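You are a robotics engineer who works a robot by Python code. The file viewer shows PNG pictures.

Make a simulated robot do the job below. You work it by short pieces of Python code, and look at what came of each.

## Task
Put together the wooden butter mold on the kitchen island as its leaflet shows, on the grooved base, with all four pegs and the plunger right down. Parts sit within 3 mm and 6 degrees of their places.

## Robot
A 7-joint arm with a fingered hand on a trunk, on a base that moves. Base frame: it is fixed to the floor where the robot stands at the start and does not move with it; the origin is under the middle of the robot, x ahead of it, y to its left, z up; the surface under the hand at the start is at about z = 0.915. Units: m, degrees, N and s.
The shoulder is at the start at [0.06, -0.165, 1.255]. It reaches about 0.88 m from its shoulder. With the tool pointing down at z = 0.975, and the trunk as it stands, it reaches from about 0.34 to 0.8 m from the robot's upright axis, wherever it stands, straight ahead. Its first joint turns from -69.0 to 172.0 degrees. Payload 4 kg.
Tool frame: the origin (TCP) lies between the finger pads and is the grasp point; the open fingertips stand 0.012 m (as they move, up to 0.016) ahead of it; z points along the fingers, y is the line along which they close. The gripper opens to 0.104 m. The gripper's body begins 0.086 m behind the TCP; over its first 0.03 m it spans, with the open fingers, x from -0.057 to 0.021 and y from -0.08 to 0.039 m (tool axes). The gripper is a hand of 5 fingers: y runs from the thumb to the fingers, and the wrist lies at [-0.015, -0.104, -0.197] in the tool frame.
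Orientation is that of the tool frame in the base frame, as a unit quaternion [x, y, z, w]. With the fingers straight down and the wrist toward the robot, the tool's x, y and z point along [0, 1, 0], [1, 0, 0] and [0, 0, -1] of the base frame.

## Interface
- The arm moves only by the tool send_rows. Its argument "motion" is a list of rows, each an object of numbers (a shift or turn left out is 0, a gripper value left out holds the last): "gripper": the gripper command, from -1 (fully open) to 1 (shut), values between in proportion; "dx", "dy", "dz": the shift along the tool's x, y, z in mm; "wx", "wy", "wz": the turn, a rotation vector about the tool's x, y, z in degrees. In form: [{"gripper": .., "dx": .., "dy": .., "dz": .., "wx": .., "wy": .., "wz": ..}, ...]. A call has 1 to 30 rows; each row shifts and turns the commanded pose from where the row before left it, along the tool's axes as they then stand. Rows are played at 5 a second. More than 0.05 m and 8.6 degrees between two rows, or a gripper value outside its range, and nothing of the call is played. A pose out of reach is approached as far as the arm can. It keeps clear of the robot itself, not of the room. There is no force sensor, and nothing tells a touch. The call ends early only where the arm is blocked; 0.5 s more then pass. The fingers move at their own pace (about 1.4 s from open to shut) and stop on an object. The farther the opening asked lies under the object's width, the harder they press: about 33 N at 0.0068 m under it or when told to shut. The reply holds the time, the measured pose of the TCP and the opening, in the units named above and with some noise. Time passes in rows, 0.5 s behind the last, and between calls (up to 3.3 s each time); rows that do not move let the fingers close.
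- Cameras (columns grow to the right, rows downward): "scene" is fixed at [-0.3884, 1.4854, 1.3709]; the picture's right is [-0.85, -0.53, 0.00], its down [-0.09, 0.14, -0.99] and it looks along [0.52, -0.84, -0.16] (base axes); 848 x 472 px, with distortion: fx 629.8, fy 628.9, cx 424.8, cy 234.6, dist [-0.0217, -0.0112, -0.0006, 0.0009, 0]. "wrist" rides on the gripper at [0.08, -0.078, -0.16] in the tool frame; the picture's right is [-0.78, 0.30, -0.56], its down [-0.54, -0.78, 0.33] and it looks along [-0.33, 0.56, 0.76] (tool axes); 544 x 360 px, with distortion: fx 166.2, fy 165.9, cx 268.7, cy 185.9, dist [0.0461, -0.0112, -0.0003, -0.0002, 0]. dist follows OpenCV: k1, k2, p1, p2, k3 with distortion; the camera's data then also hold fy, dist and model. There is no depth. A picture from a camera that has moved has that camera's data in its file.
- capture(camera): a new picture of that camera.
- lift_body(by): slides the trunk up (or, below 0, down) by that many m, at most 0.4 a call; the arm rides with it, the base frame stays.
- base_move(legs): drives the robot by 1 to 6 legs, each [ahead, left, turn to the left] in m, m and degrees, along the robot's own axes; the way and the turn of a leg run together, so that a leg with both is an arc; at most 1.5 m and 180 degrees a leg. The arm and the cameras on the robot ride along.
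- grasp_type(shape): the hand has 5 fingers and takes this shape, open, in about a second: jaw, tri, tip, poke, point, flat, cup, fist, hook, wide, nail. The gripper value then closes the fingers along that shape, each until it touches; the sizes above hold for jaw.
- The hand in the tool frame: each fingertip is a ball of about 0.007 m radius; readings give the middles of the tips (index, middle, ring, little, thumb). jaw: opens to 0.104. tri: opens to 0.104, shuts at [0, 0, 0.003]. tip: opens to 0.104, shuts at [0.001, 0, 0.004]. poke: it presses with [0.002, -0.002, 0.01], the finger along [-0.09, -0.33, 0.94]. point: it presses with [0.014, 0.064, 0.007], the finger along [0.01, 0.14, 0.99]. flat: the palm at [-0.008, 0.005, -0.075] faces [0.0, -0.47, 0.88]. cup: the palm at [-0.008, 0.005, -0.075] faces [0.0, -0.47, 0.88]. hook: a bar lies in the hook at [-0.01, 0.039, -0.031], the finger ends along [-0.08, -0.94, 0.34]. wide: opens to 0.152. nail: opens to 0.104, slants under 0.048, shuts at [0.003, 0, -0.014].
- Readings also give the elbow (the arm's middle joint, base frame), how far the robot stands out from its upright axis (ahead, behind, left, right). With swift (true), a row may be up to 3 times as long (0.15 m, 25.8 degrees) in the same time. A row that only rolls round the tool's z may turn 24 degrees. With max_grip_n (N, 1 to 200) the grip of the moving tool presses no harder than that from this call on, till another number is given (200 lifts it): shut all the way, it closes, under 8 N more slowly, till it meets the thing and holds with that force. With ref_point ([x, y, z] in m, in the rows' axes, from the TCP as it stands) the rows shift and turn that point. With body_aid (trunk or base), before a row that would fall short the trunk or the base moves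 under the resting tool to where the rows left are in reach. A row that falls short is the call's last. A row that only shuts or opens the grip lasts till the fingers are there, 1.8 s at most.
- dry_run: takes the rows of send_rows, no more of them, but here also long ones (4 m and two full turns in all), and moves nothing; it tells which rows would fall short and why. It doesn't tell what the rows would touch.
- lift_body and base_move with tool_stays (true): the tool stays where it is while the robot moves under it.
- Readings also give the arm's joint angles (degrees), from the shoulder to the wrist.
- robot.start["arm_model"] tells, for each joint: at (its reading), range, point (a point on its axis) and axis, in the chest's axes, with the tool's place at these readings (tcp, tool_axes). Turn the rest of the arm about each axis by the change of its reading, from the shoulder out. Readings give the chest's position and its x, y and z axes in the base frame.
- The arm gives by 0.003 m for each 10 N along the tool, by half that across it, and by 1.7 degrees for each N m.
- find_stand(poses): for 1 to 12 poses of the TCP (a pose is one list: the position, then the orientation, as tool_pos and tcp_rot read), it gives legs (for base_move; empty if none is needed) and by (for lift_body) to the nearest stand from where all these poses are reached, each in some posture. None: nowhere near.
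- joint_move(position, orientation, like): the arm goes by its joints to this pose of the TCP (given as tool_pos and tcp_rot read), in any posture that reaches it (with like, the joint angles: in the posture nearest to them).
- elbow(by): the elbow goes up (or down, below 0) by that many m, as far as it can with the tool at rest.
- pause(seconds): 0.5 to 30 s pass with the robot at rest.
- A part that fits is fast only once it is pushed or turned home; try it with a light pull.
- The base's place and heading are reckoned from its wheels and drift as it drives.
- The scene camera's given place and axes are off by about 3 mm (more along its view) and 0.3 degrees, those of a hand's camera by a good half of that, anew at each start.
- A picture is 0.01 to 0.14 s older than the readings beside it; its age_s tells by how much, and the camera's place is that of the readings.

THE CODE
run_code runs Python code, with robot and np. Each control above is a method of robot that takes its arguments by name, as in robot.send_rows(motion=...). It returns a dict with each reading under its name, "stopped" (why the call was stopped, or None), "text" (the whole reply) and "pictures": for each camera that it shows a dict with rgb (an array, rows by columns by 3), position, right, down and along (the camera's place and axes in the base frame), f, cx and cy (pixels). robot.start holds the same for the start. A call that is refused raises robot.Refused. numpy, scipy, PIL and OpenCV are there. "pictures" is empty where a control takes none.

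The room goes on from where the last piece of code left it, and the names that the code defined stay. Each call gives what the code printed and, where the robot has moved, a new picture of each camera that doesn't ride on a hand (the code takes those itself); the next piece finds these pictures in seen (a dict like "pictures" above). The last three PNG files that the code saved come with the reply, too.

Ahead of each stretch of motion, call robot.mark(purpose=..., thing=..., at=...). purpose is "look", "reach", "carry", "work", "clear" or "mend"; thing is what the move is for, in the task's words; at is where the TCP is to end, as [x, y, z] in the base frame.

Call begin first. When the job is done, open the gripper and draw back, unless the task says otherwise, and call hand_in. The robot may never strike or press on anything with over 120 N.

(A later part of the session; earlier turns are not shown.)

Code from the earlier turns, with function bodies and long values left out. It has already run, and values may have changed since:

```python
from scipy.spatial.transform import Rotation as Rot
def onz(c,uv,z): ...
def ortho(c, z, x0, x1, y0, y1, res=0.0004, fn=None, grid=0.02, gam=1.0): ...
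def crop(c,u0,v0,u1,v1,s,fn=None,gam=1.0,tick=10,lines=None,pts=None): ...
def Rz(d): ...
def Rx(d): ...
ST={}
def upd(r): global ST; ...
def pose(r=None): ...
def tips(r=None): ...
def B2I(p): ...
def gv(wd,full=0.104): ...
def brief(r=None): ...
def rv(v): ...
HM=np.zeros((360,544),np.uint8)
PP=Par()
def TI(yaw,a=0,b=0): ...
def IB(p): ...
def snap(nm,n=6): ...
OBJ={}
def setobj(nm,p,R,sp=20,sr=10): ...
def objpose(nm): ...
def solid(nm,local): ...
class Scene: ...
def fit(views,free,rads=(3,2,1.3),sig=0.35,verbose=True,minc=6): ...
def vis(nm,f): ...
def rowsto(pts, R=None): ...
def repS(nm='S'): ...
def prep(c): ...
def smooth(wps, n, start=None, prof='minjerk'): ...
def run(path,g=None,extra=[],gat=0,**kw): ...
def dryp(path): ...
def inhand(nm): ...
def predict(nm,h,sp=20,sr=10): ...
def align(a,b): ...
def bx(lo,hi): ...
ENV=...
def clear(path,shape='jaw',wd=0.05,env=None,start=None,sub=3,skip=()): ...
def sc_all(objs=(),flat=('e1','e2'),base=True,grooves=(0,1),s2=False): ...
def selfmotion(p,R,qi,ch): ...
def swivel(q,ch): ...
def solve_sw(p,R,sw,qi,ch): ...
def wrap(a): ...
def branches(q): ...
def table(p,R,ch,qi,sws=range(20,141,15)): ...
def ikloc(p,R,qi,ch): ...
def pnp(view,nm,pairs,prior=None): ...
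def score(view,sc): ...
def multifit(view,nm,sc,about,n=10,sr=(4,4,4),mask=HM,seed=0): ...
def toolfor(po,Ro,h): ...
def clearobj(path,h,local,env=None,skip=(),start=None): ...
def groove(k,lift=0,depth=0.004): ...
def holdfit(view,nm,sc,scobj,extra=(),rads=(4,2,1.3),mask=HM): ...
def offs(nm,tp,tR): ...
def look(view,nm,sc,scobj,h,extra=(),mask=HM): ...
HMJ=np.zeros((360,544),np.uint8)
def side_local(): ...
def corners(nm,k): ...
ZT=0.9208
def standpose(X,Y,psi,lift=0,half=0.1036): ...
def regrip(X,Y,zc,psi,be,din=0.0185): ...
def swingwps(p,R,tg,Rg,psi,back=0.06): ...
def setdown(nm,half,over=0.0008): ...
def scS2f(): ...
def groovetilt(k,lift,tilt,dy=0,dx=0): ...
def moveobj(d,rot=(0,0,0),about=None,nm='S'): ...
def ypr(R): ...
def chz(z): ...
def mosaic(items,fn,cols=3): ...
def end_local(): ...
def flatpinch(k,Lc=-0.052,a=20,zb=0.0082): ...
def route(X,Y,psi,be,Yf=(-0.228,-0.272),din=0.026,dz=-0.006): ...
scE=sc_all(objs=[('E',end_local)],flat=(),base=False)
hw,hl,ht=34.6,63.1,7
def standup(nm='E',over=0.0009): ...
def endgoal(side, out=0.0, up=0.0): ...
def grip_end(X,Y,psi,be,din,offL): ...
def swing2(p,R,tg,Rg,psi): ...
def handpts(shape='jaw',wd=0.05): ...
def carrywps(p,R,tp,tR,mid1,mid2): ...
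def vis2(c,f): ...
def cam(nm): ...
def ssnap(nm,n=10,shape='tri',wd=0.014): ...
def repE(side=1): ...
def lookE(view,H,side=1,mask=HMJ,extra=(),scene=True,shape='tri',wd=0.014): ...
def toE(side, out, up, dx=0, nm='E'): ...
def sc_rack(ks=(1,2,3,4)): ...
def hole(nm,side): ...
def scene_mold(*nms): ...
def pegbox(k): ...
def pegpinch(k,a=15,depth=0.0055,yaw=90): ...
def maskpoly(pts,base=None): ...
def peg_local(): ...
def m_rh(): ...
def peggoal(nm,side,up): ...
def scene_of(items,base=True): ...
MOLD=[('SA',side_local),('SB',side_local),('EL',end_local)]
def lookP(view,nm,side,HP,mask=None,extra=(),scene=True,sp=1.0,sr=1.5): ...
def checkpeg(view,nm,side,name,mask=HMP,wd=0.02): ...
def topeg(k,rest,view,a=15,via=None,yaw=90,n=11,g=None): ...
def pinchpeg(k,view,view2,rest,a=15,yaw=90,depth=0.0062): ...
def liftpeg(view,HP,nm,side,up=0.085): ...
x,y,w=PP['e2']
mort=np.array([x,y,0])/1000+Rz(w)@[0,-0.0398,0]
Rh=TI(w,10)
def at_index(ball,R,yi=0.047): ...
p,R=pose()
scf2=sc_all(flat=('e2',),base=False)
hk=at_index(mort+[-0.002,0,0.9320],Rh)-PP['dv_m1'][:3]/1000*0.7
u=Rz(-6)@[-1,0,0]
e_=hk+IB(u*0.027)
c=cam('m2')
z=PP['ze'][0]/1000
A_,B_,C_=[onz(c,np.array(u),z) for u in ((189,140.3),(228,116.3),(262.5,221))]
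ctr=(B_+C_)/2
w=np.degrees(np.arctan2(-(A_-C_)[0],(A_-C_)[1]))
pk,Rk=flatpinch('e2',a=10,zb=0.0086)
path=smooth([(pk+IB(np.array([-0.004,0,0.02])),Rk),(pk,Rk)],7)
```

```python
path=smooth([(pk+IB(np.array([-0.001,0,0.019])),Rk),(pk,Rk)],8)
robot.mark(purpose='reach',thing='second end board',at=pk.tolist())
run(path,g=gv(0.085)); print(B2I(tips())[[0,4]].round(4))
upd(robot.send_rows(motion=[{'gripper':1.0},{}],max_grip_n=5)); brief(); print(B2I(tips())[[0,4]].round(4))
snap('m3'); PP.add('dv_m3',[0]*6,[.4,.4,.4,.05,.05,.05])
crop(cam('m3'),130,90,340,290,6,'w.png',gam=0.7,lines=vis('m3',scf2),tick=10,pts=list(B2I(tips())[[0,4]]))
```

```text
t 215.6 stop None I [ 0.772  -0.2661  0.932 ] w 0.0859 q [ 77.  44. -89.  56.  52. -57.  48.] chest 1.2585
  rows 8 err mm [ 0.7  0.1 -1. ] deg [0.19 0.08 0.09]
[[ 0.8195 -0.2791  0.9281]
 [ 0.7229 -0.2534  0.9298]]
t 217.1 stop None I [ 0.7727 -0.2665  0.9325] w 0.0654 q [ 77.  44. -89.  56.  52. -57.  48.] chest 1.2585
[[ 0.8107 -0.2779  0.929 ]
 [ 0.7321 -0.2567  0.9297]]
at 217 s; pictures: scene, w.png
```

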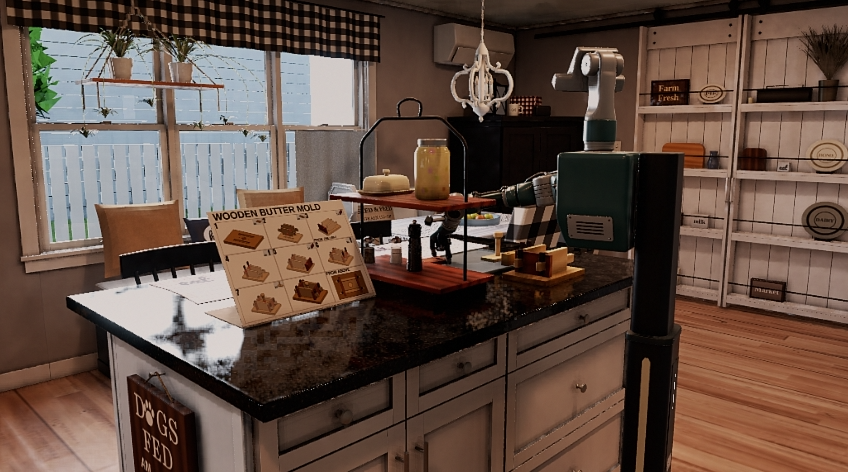

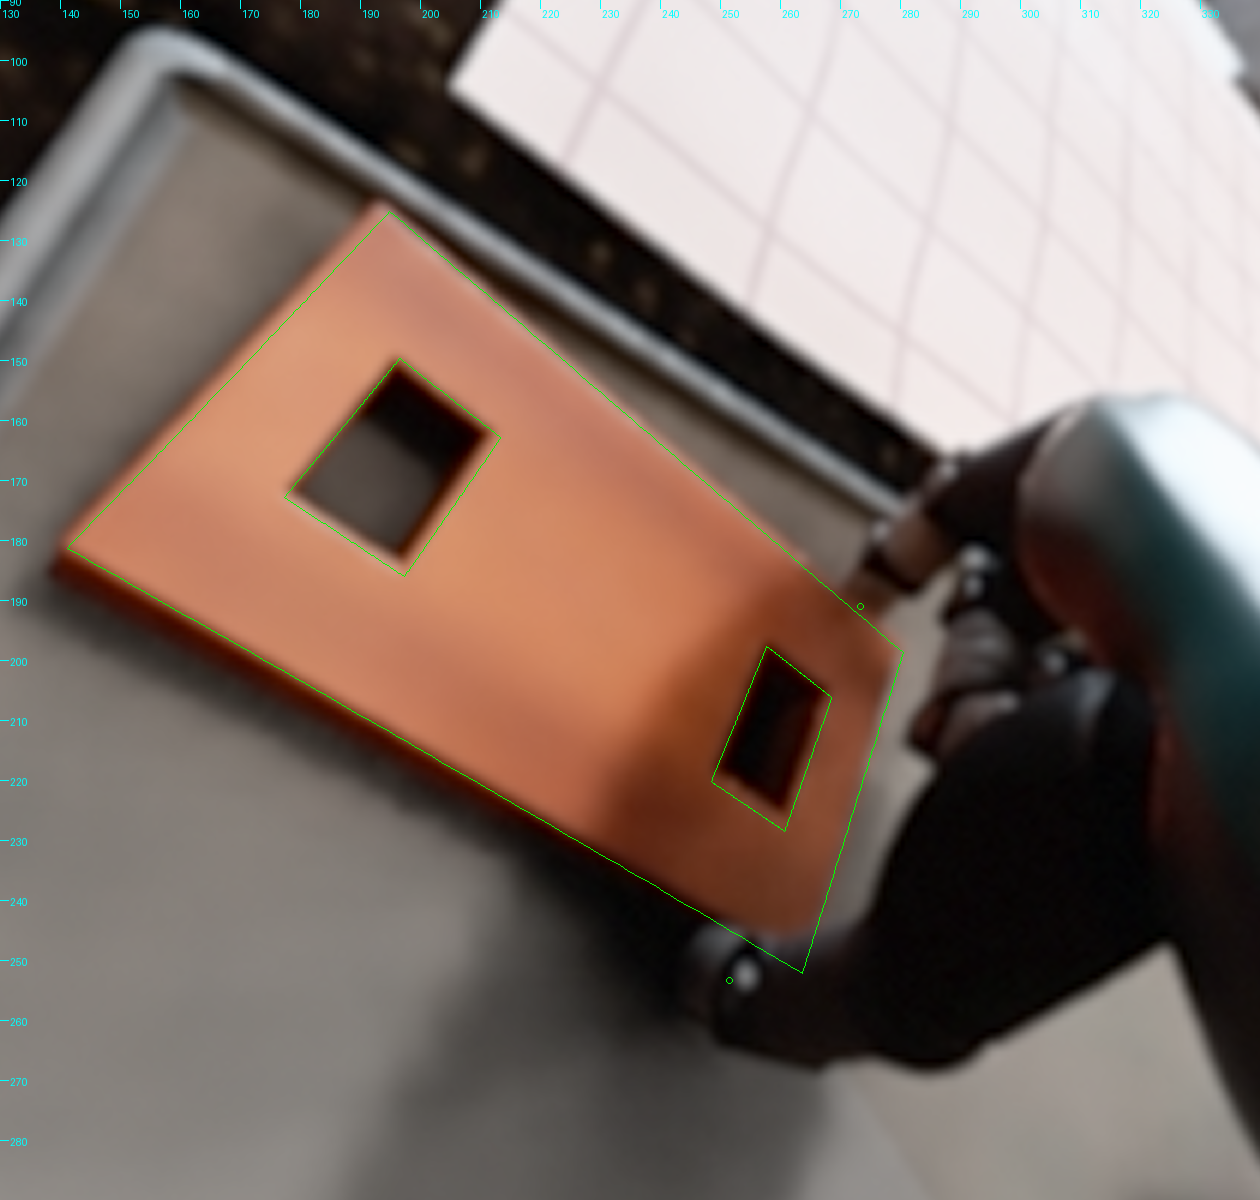

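```python
ENV.pop('e2',None); ENV['EL']=solid('EL',end_local)[1]; ENV['P1']=solid('P1',peg_local)[1]
for X,be,din,offL in [(0.70,32,0.021,0.008),(0.70,32,0.018,0.010),(0.70,32,0.016,0.008),(0.71,30,0.018,0.009),(0.72,29,0.018,0.008)]:
    tg,Rg,Hh=grip_end(X,-0.225,38,be,din,offL); print(X,be,din,offL)
    clear([(tg,Rg)],'tri',0.04,start=(tg-Rg[:,2]*0.06,Rg))
    f0=toolfor(*endgoal(-1,0.046),Hh); f1=toolfor(*endgoal(-1),Hh); print('   ',end=''); clear([f1],'tri',0.012,start=f0,skip=('counter','base'))
SX,SY,PSI=0.71,-0.225,38
p,R=pose(); pI=B2I(p); Ld=Rz(-15)@[0,1,0]
w=[(IB(pI+Ld*0.005+[0,0,0.06]),R),(IB(pI+Ld*0.012+[-0.003,0,0.116]),TI(-11,12)),(IB(np.array([0.745,-0.245,1.054])),TI(14,16)),(IB(np.array([SX,SY-0.002,1.05])),TI(PSI,20))]
path=smooth(w,19); dryp(path); clear(path,'tip',0.069)
```

```text
0.7 32 0.021 0.008
counter 29@0; tray 21@0; rack 37@0; SA 24@0; EL 21@0; P1 19@0
   SA 9@0[-0.01, 0.013, 0.004]; SB 2@0[0.01, 0.032, -0.04]
0.7 32 0.018 0.01
counter 27@0; tray 19@0; rack 34@0; SA 21@0; EL 18@0; P1 16@0
   SA 7@0[-0.01, 0.013, 0.004]; SB 5@0[0.01, 0.032, -0.04]
0.7 32 0.016 0.008
counter 29@0; tray 21@0; rack 34@0; SA 21@0; EL 20@0; P1 17@0
   SA 9@0[-0.01, 0.013, 0.004]; SB 5@0[0.01, 0.032, -0.04]
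0.71 30 0.018 0.009
counter 26@0; tray 18@0; rack 34@0; SA 20@0; EL 16@0; P1 16@0
   SA 7@0[-0.01, 0.013, 0.004]; SB 6@0[0.01, 0.032, -0.04]
0.72 29 0.018 0.008
counter 26@0; tray 18@0; rack 36@0; SA 22@0; EL 18@0; P1 20@0
   SA 8@0[-0.01, 0.013, 0.004]; SB 6@0[0.01, 0.032, -0.04]
every row is in reach

counter 9@0[0.0, 0.042, 0.004]; tray 1@0[0.0, 0.042, 0.004]; shelf2 23@6; rim 16@0
at 217 s; pictures: scene
```

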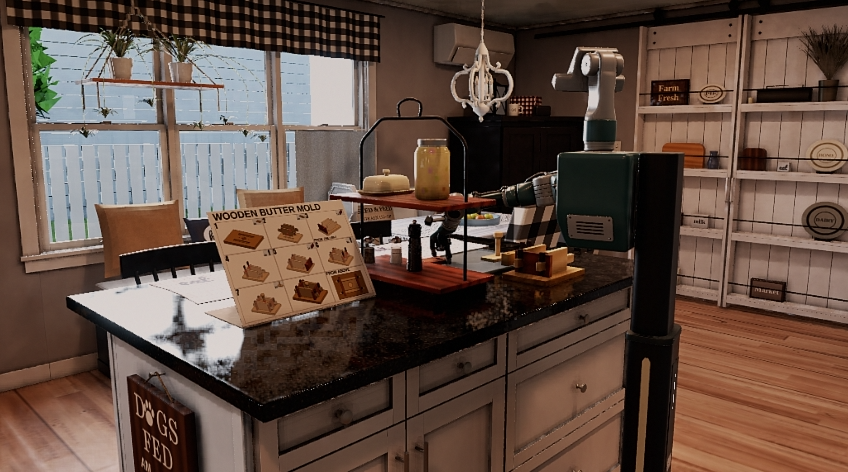

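```python
SX=0.72
w[-1]=(IB(np.array([SX,SY-0.002,1.049])),TI(PSI,20)); path=smooth(w,19)
tg,Rg,Hh=grip_end(SX,SY,PSI,30,0.018,0.009); f0=toolfor(*endgoal(-1,0.056,0.02),Hh); f1=toolfor(*endgoal(-1),Hh)
r=robot.dry_run(motion=rowsto(w+swing2(*w[-1],tg,Rg,PSI)+[(tg,Rg)]+carrywps(tg,Rg,*f0,(0.66,-0.26,1.06),(0.50,-0.43,1.10))+[f1])); print(r['text'][:300]); assert 'every row is in reach' in r['text']
robot.mark(purpose='carry',thing='second end board',at=path[-1][0].tolist())
run(path,extra=[{},{}])
snap('m4'); bI=B2I(tips())[[0,4]]; print(bI.round(4))
setobj('E',bI.mean(0)+Rz(PSI)@Rx(6)@[0,-0.003,-0.053],Rz(PSI)@Rx(-84),4,6); PP.add('dv_m4',[0]*6,[.5,.5,.5,.1,.1,.1])
fit({'m4':(scE,HM)},['E'],rads=(5,3,2,1.3)); repS('E'); po,Ro=objpose('E'); print('foot',[((po+Ro@[u*0.0346,0.0631,n*0.007])[2]-ZT).round(4)*1000 for u in (1,-1) for n in (1,-1)])
crop(cam('m4'),150,140,310,300,7,'w.png',gam=0.8,lines=vis('m4',scE),tick=20,pts=list(bI))
```

```text
every row is in reach
fingertips at the last pose, as now bent (base frame): [[0.339, -0.431, 0.984], [0.312, -0.47, 1.035], [0.32, -0.475, 1.05], [0.327, -0.477, 1.061], [0.323, -0.511, 0.985]]
t 221.5 stop None I [ 0.72   -0.2262  1.0499] w 0.0622 q [ 87.  61. -88.  83.  72. -51.  -6.] chest 1.2541
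  rows 19 err mm [-0.   0.8  0.9] deg [ 0.23 -0.01 -0.02]
[[ 0.7502 -0.2041  1.0462]
 [ 0.6897 -0.2518  1.0465]]
m4 103 med|e| 0.36
E [721.87, -231.81, 990.54, -5.9, -2.47, -0.69] +- [0.97, 0.5, 1.31, 0.24, 0.44, 0.66]
pos [ 0.7219 -0.2318  0.9905] 
U [ 0.796   0.6046 -0.0288] L [-0.021  -0.0199 -0.9996] N [-0.6049  0.7963 -0.0032]
tips in board [[37.8, -56.8, 4.8], [-5.0, -116.1, 16.5], [-7.6, -127.5, 2.4], [-8.6, -137.0, -6.1], [-39.3, -54.9, 3.4]]
foot [np.float64(5.6), np.float64(5.7), np.float64(7.6), np.float64(7.7)]
at 222 s; pictures: scene, w.png
```

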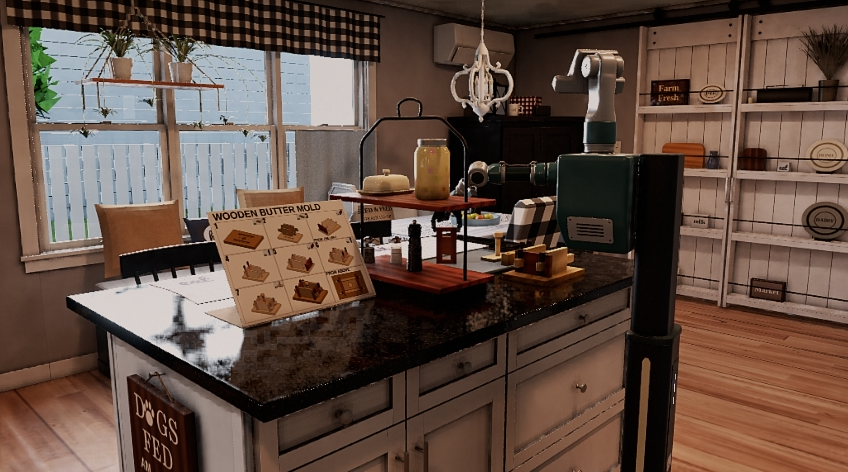

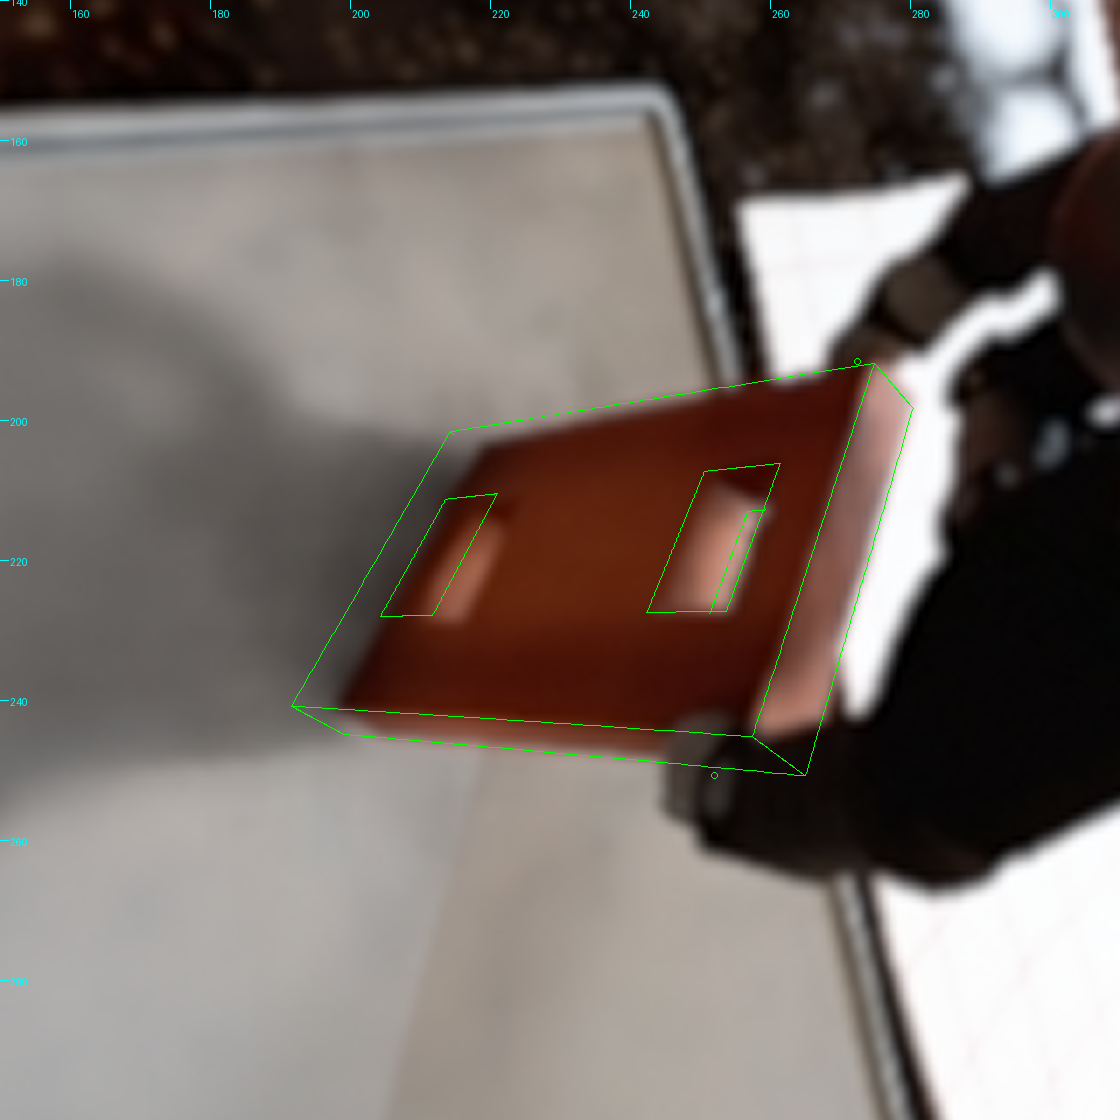

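```python
pnp('m4','E',[((hw,hl,ht),(218.3,203.3)),((-hw,hl,ht),(197,241.3)),((hw,-hl,ht),(275.2,192)),((-hw,-hl,ht),(257.5,245.7)),((-14.4,49,ht),(208.5,228.3)),((-14.4,-30.6,ht),(244,227.5))])
fit({'m4':(scE,HM)},['E'],rads=(2,1.3)); repS('E'); po,Ro=objpose('E'); print('foot',[((po+Ro@[u*0.0346,0.0631,n*0.007])[2]-ZT).round(4)*1000 for u in (1,-1) for n in (1,-1)])
crop(cam('m4'),150,140,310,300,7,'w.png',gam=0.8,lines=vis('m4',scE),tick=20,pts=list(bI))
```

```text
pnp [ 4.2 -2.6 -0.3 -1.8 -2.7  0.7] 0.55
m4 112 med|e| 0.12
E [724.75, -233.19, 992.4, -0.62, -0.27, 0.25] +- [0.72, 0.35, 0.97, 0.16, 0.32, 0.44]
pos [ 0.7247 -0.2332  0.9924] 
U [ 0.7869  0.6169 -0.0125] L [ 0.0322 -0.0613 -0.9976] N [-0.6162  0.7846 -0.0681]
tips in board [[37.4, -54.6, 3.5], [-4.2, -115.4, 12.0], [-6.8, -125.8, -2.8], [-7.9, -134.8, -11.9], [-39.7, -54.0, 3.4]]
foot [np.float64(7.7), np.float64(8.7), np.float64(8.6), np.float64(9.6)]
at 222 s; pictures: w.png
```

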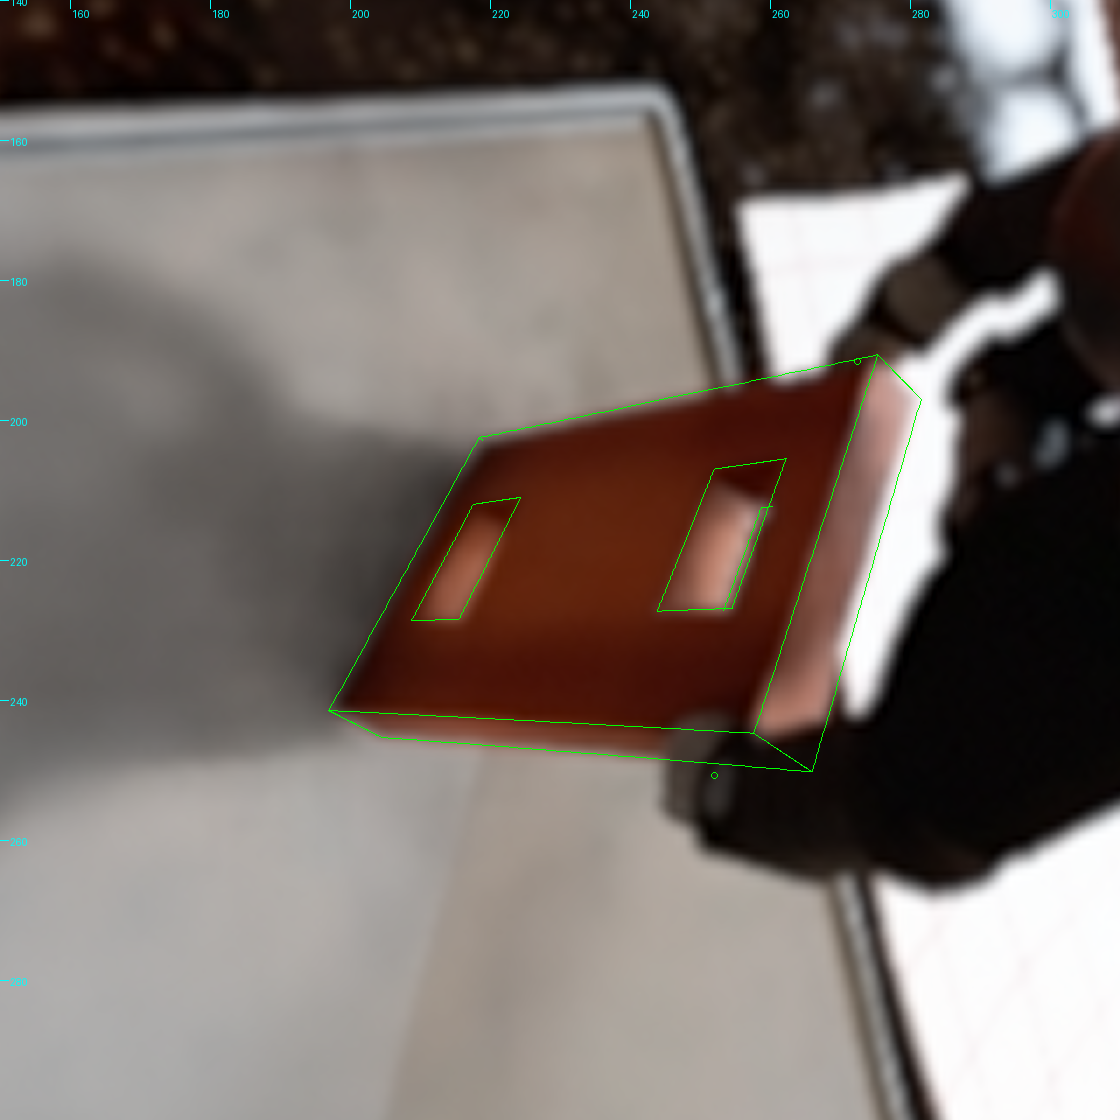

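```python
po,Ro=objpose('E'); b=B2I(tips())[[0,4]].mean(0); D=rv(-0.5*Ro[:,0]); setobj('E',b+D@(po-b),D@Ro,4,6); print(objpose('E')[1][:,2])
path,tgt=standup(over=-0.0014); p,R=pose(); path=[(p+0.3*(path[1][0]-p),R)]+[(p+0.75*(path[1][0]-p),R)]+path[1:]
run(path)
setobj('E',tgt[0]+[0,0,0.0026],tgt[1],4,6); look('m5','E',scE,scE,None); repS('E'); po,Ro=objpose('E'); print('foot z above tray mm',[((po+Ro@[u*0.0346,0.0631,n*0.007])[2]-ZT).round(4)*1000 for u in (1,-1) for n in (1,-1)])
crop(cam('m5'),150,140,310,300,7,'w.png',gam=0.9,lines=vis('m5',scE),tick=20,pts=list(B2I(tips())[[0,4]]))
```

```text
[-0.61590494  0.78406525 -0.07682959]
down -0.006814706336987442 total [ 0.004418   -0.00801182 -0.00674841]
t 223.2 stop None I [ 0.724  -0.2328  1.0431] w 0.0627 q [ 86.  61. -88.  82.  73. -50.  -8.] chest 1.2541
  rows 7 err mm [-0.4  1.4 -0.1] deg [0. 0. 0.]
m5 121 med|e| 0.15
E [726.98, -236.22, 986.39, 0.5, 0.63, 0.12] +- [1.16, 1.02, 1.29, 0.23, 0.37, 0.49]
dv_m5 [0.01, -0.11, 0.01, -0.0, -0.0, -0.0] +- [0.97, 0.97, 0.97, 0.15, 0.15, 0.15]
pos [ 0.727  -0.2362  0.9864] 
U [ 0.7853  0.619  -0.0033] L [-0.011   0.0087 -0.9999] N [-0.619   0.7853  0.0137]
tips in board [[37.1, -53.1, 3.9], [-3.9, -113.3, 17.4], [-6.4, -124.9, 3.6], [-7.4, -134.6, -4.7], [-38.7, -54.3, 3.3]]
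foot z above tray mm [np.float64(2.5), np.float64(2.3), np.float64(2.7), np.float64(2.5)]
at 223 s; pictures: scene, w.png
```

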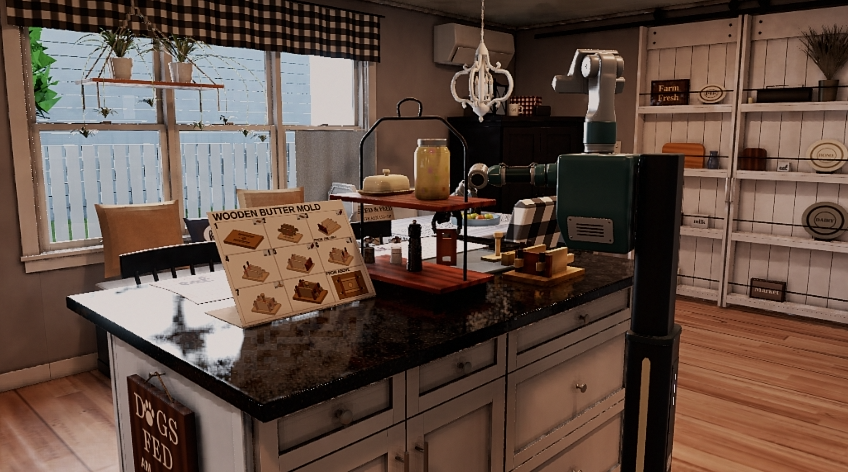

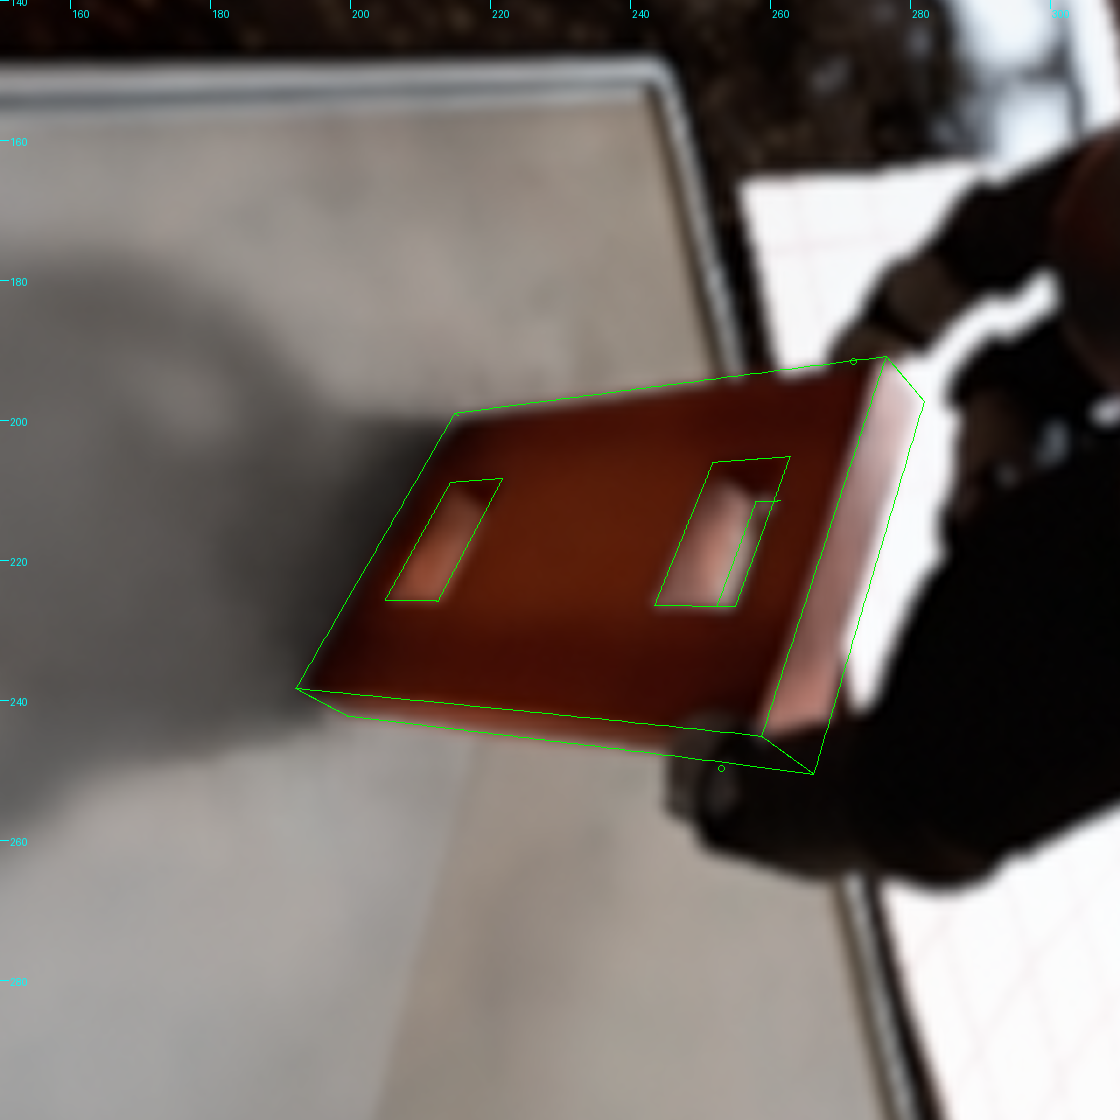

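```python
p,R=pose(); robot.mark(purpose='clear',thing='second end board',at=p.tolist())
upd(robot.send_rows(motion=[{'gripper':gv(0.09)},{}])); brief()
look('m6','E',scE,scE,None); repS('E'); po,Ro=objpose('E')
assert abs(Ro[2,2])<0.04 and abs(po[2]-0.9865)<0.004
EX,EY=po[0]+0.0012,po[1]; EPS=np.degrees(np.arctan2(Ro[1,0],Ro[0,0]))+0.3
ENV['E']=[(np.array([EX,EY,ZT+0.0635]),np.array([0.035,0.064,0.007]),Rz(EPS)@Rx(-90))]
tg,Rg,Hh=grip_end(EX,EY,EPS,30,0.018,0.009)
p,R=pose(); path=smooth(swing2(p,R,tg,Rg,EPS),21); clear(path[2:],'tip',0.088,start=path[1]); clear(path[-1:],'tri',0.104,start=path[-1])
r=robot.dry_run(motion=rowsto(path+smooth([(tg,Rg)],6,start=path[-1]))); print(r['text'][:200]); assert 'every row is in reach' in r['text']
robot.mark(purpose='reach',thing='second end board',at=tg.tolist())
run(path)
upd(robot.grasp_type(shape='tri')); brief()
snap('m7'); PP.add('dv_m7',[0]*6,[1,1,1,.15,.15,.15])
OBJ['E']=Rz(EPS)@Rx(-90); PP.add('E',[EX*1000,EY*1000,ZT*1000+64.5,0,0,0],[5,5,3,.05,.05,4])
fit({'m6':(scE,HM),'m7':(scE,HM)},['E','dv_m6','dv_m7'],rads=(3,2,1.3),verbose=2); repS('E')
crop(cam('m7'),100,40,440,360,4,'w.png',gam=0.8,lines=vis('m7',scE),tick=20,pts=list(B2I(tips())))
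```

```text
t 224.8 stop None I [ 0.7231 -0.2332  1.0424] w 0.0902 q [ 86.  61. -88.  82.  73. -50.  -8.] chest 1.2541
m6 123 med|e| 0.19
E [726.71, -236.47, 985.64, 0.02, 0.33, -0.04] +- [1.17, 1.03, 1.3, 0.24, 0.36, 0.49]
dv_m6 [0.02, 0.01, 0.05, 0.0, -0.0, 0.0] +- [0.97, 0.97, 0.97, 0.15, 0.15, 0.15]
pos [ 0.7267 -0.2365  0.9856] 
U [ 0.7858  0.6184 -0.0076] L [-0.0167  0.009  -0.9998] N [-0.6183  0.7858  0.0174]
tips in board [[51.5, -54.0, 3.9], [-5.1, -103.7, 14.0], [-8.5, -118.1, 2.1], [-10.7, -128.4, -5.7], [-53.8, -53.4, 5.0]]
tray 53@18; rack 43@18; plunger 47@15; SA 42@18; EL 49@18; P1 50@18; E 17@0
tray 53@0; rack 43@0; plunger 52@0; SA 42@0; EL 49@0; P1 50@0; E 52@0
every row is in reach
fingertips at the last pose, as now bent (base frame): [[0.684, -0.417, 0.975], [0.615, -0.39, 0.993], [0.6, -0.395, 0.983], [0.589, -0.399, 0.977], [0.634, -0.325, 0.975]]
t 229.3 stop None I [ 0.6729 -0.2813  1.0116] w 0.0902 q [ 52.  80. -75. 104.   1. -36. 162.] chest 1.2559
  rows 21 err mm [ 0.7 -0.5 -0.2] deg [-0.32  0.13 -0.  ]
t 230.2 stop None I [ 0.6728 -0.2815  1.012 ] w 0.1008 q [ 52.  80. -75. 104.   1. -36. 162.] chest 1.2559
m6 124 med|e| 0.21
m7 117 med|e| 0.17
E [727.1, -236.08, 985.75, 0.02, 0.02, -0.4] +- [0.9, 0.72, 0.83, 0.05, 0.05, 0.26]
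dv_m6 [0.7, 0.22, -1.01, -0.12, -0.11, -0.01] +- [0.81, 0.73, 0.76, 0.12, 0.13, 0.14]
dv_m7 [-0.67, -0.24, 0.96, -0.06, -0.04, 0.01] +- [0.81, 0.73, 0.76, 0.11, 0.14, 0.14]
pos [ 0.7271 -0.2361  0.9857] 
U [ 0.7869  0.6171 -0.    ] L [-0.0003  0.0003 -1.    ] N [-0.6171  0.7869  0.0004]
tips in board [[-62.9, -31.0, -56.2], [-72.4, -15.9, -57.3], [-132.2, -32.7, 4.1], [-142.2, -25.9, 6.3], [-69.9, -25.0, 57.0]]
at 230 s; pictures: scene, w.png
```

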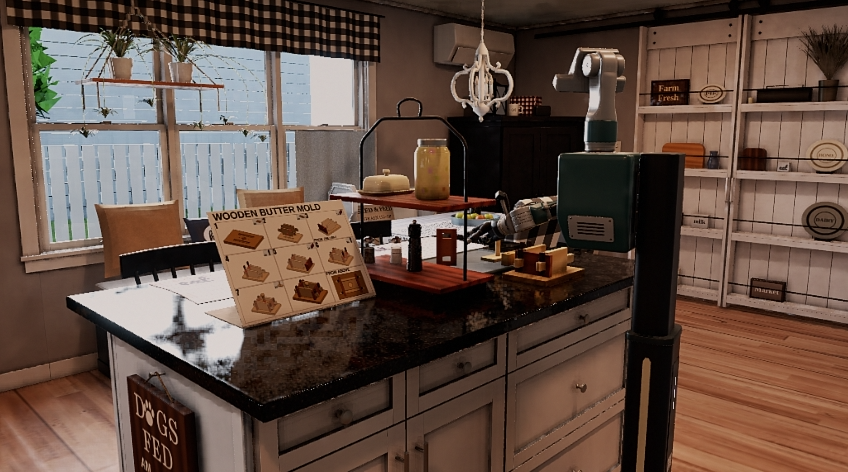

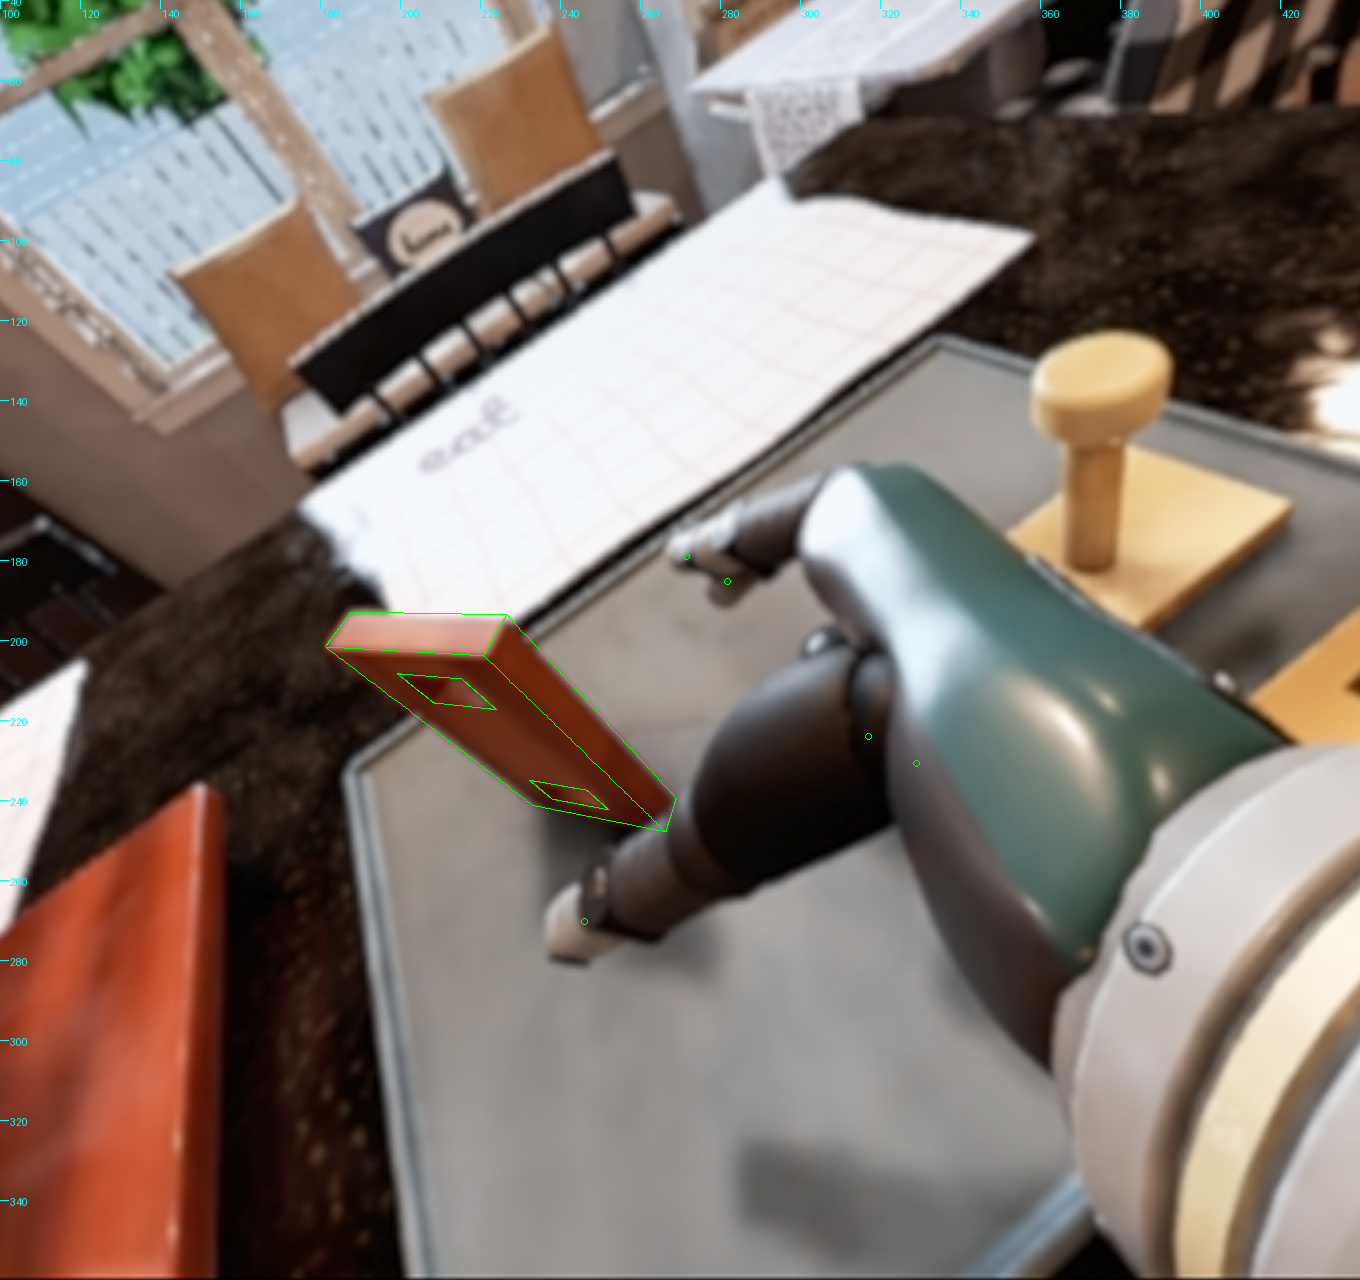

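```python
po,Ro=objpose('E'); EX,EY=po[0]+0.0006,po[1]; EPS=np.degrees(np.arctan2(Ro[1,0],Ro[0,0]))
tg,Rg,Hh=grip_end(EX,EY,EPS,30,0.0185,0.0083); tg=tg+Rg[:,1]*0.0018; Hh=(Hh[0]-[0,0.0018,0],Hh[1])
path=smooth([(tg,Rg)],7); clear(path,'tri',0.04)
run(path,g=gv(0.04)); look('m8','E',scE,scE,None); repS('E'); tb=((B2I(tips())-objpose('E')[0])@objpose('E')[1]*1000)
assert ST['stopped'] is None and -26<tb[4,0]<-10 and tb[4,2]>18 and tb[0,2]<-18
upd(robot.send_rows(motion=[{'gripper':1.0},{}],max_grip_n=16)); brief(); print(np.round(np.array(ST['fingertips'])*1000))
snap('m9'); PP.add('dv_m9',[0]*6,[1,1,1,.15,.15,.15]); setobj('E',*objpose('E'),4,5)
multifit('m9','E',scE,B2I(pose()[0]),n=6,sr=(2,2,2),mask=HMJ); repS('E'); H=inhand('E'); print(H[0].round(4),Hh[0].round(4),np.degrees(Rot.from_matrix(H[1]@Hh[1].T).as_rotvec()).round(1))
crop(cam('m9'),160,140,330,290,7,'w.png',gam=0.6,lines=vis('m9',scE),tick=20,pts=list(B2I(tips())))
```

```text
counter 27@6; tray 19@6; rack 39@3; plunger 51@0; SA 31@4; EL 26@6; P1 31@5; E 8@6[0.0, -0.027, -0.022]
t 232.1 stop None I [ 0.7131 -0.2485  0.9778] w 0.0399 q [ 52.  70. -75.  95.  -1. -37. 162.] chest 1.2551
  rows 7 err mm [-1.   0.5  0.3] deg [ 0.07 -0.08  0.14]
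m8 129 med|e| 0.29
E [728.22, -235.61, 983.41, -0.04, 0.99, 0.69] +- [1.25, 0.99, 1.1, 0.23, 0.33, 0.31]
dv_m8 [-0.07, -0.02, 0.15, 0.0, -0.0, -0.0] +- [0.97, 0.97, 0.97, 0.15, 0.15, 0.15]
pos [ 0.7282 -0.2356  0.9834] 
U [ 0.7793  0.6265 -0.014 ] L [-0.0175 -0.0005 -0.9998] N [-0.6264  0.7794  0.0106]
tips in board [[-11.8, -0.3, -26.5], [-21.5, 15.1, -26.5], [-81.2, 0.8, 6.7], [-92.0, 8.3, 8.4], [-16.2, 8.1, 26.5]]
t 234.4 stop None I [ 0.7134 -0.2484  0.9779] w 0.0091 q [ 52.  70. -75.  95.  -1. -37. 162.] chest 1.2551
[[  8.  12.   4.]
 [ -8.  11.   4.]
 [-25.  -8. -61.]
 [-36.  -7. -68.]
 [  0. -11.   3.]]
m9 131 med|e| 0.27
E [731.24, -238.3, 983.06, 0.02, -0.02, 0.05] +- [0.91, 0.13, 0.53, 0.16, 0.36, 0.38]
score 67.5060928840584
pos [ 0.7312 -0.2383  0.9831] 
U [ 0.7777  0.6286 -0.008 ] L [-0.0477  0.0463 -0.9978] N [-0.6268  0.7764  0.066 ]
tips in board [[-12.9, 0.1, -8.8], [-21.1, 13.5, -8.9], [-85.2, -2.1, 11.8], [-96.8, 4.7, 11.2], [-17.6, 7.6, 14.1]]
[0.0146 0.0031 0.015 ] [ 0.0152 -0.0018  0.0128] [ 2.6 -0.6  3. ]
at 234 s; pictures: scene, w.png
```

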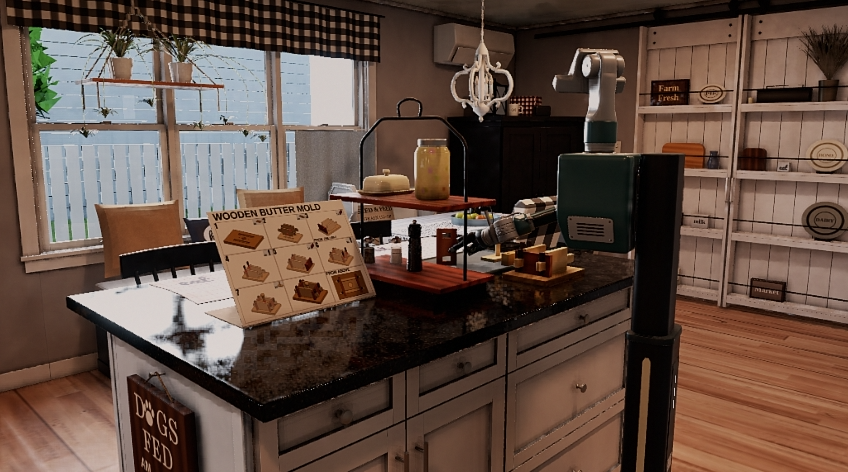

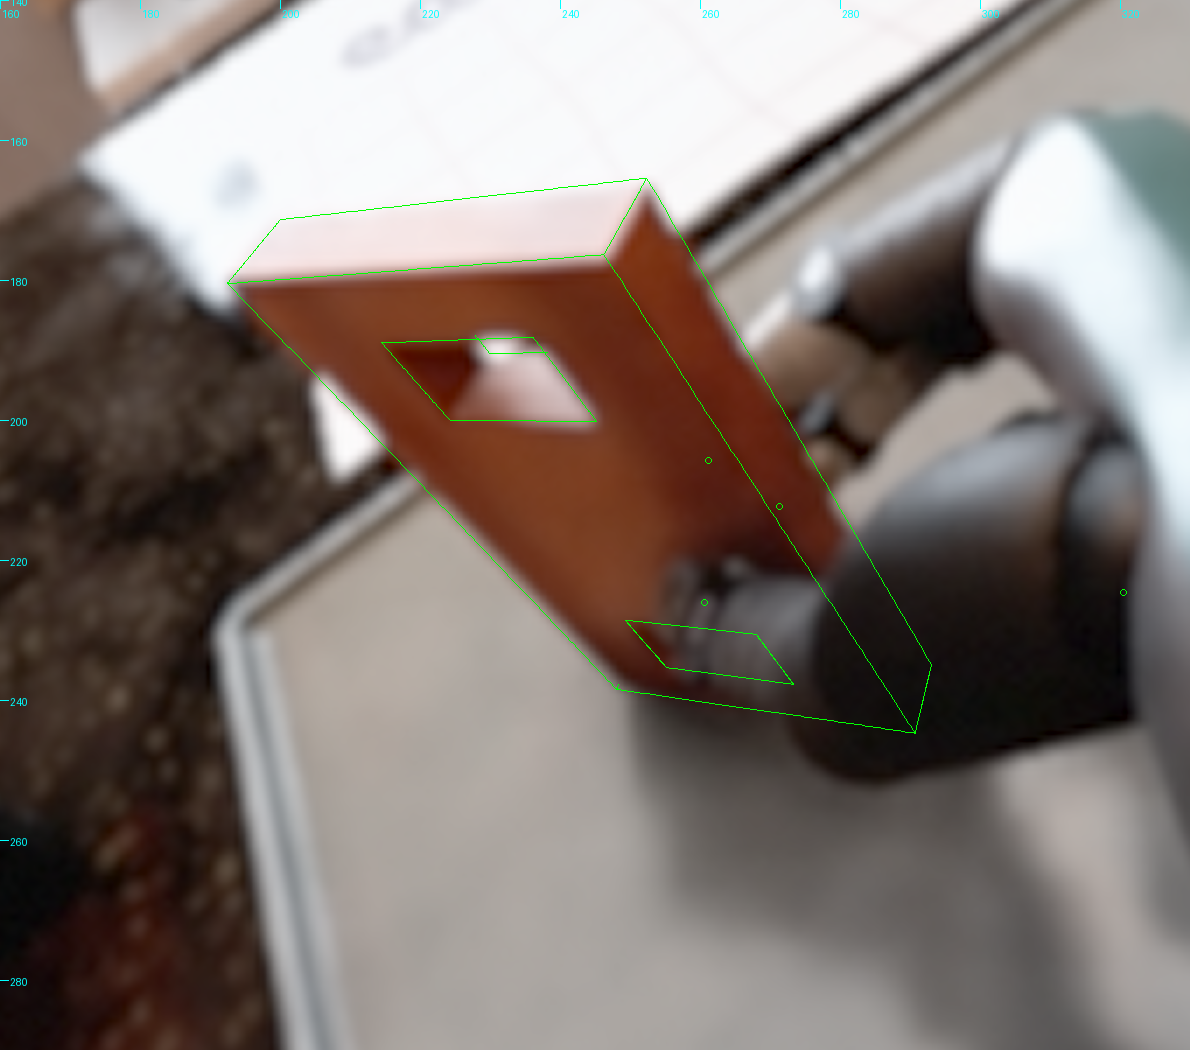

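```python
Hn=(H[0],Rot.from_rotvec(0.6*Rot.from_matrix(H[1]@Hh[1].T).as_rotvec()).as_matrix()@Hh[1])
ENV.pop('E',None); ENV['plunger']=[bx((0.64,-0.465,0.92),(0.685,-0.42,1.035))]
tp,tR=toolfor(*endgoal(-1,out=0.056,up=0.02),Hn); p,R=pose(); print(B2I(tp),ypr(tR))
w=carrywps(p,R,tp,tR,(0.655,-0.275,1.06),(0.47,-0.445,1.085)); w[-2]=(tp+IB(np.array([0.004,-0.004,0.03])),w[-2][1])
path=smooth(w,30); clear(path,'tri',0.014); clearobj(path,Hn,end_local); print(max(np.linalg.norm([r['wx'],r['wy'],r['wz']]) for r in rowsto(path)))
r=robot.dry_run(motion=rowsto(path[::2]+[path[-1],toolfor(*endgoal(-1,0.05),Hn),toolfor(*endgoal(-1),Hn)])); print(r['text'][:100])
q=np.array(ST['joint angles'])
for k in list(range(0,30,4))+[29]:
    q,e,m=ikloc(*path[k],q,chz(1.257)); print(k,ypr(path[k][1]),q.round(),round(e,4),round(m))
```

```text
[ 0.40731903 -0.46522442  1.00785832] [92.1 29.7  0.4]
counter 29@0; tray 21@0; rack 49@0; base 59@29; SA 28@29; SB 32@29; EL 27@0; P1 32@0
obj: counter 13@0; tray 5@0; rack 34@13; pegs 41@18; base 19@29; SA 12@29; SB 12@29
6.687691455203358
every row is in reach
fingertips at the last pose, as now bent (base frame): [[0.325, -0.462, 0.98],
0 [-51.8 -60.1   0.1] [ 33.  66. -49.  95.   3. -37. 148.] 0.0 24
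4 [-40.7 -45.8   1.7] [ 46.  74. -54.  99.  38. -40. 109.] 0.0 45
8 [-23.  -25.8   0.8] [ 53.  80. -52. 100.  65. -51.  67.] 0.0 44
12 [ -0.6 -10.6   1.5] [ 52.  90. -52. 101.  84. -51.  27.] 0.0 43
16 [22.7  2.2  1.7] [ 56. 102. -59. 102. 102. -48. -14.] 0.0 42
20 [47.  14.   0.8] [ 67. 110. -72. 101. 120. -51. -58.] 0.0 37
24 [72.2 23.1  1. ] [ 79. 115. -85.  97. 133. -61. -99.] 0.0 31
28 [91.5 29.5  0.4] [  86.  115.  -99.   92.  139.  -68. -129.] 0.0 25
29 [92.1 29.7  0.4] [  88.  114. -101.   91.  139.  -68. -131.] 0.0 25
at 234 s; pictures: scene
```

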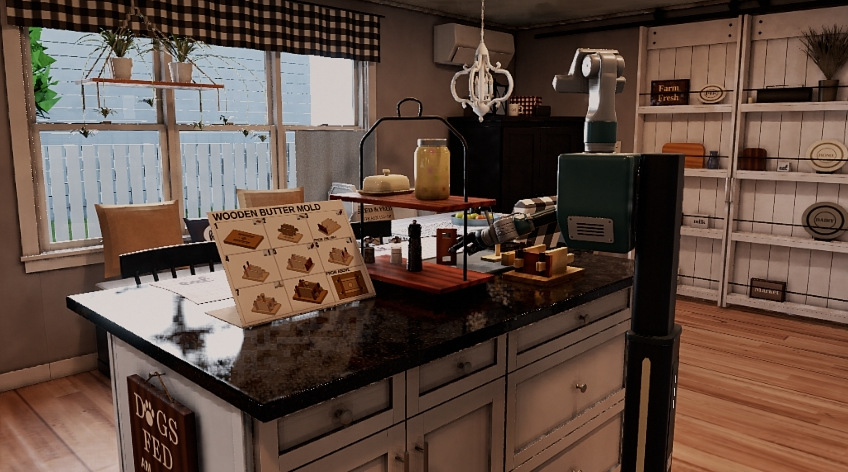

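```python
robot.mark(purpose='carry',thing='second end board',at=toolfor(*endgoal(-1),Hn)[0].tolist())
run(path); print(np.round(np.array(ST['fingertips'])*1000)[[0,1,4]])
scM=scene_of(MOLD+[('E',end_local)])
snap('n1'); predict('E',Hn,4,6); PP.add('dv_n1',[0]*6,[1,1,1,.15,.15,.15])
crop(cam('n1'),120,90,340,300,6,'w.png',gam=0.7,lines=vis('n1',scM),tick=20)
ssnap('sn1'); crop(cam('sn1'),505,220,600,290,13,'s.png',gam=0.7,lines=vis('sn1',scM))
```

```text
t 241.5 stop None I [ 0.4069 -0.4643  1.0079] w 0.0081 q [  96.  116. -104.   93.  133.  -70. -126.] chest 1.2564
  rows 30 err mm [-0.4  0.9  0. ] deg [ 0.14  0.31 -0.44]
[[  9.  12.   4.]
 [ -8.  11.   4.]
 [  1. -13.   4.]]
at 242 s; pictures: scene, w.png, s.png
```

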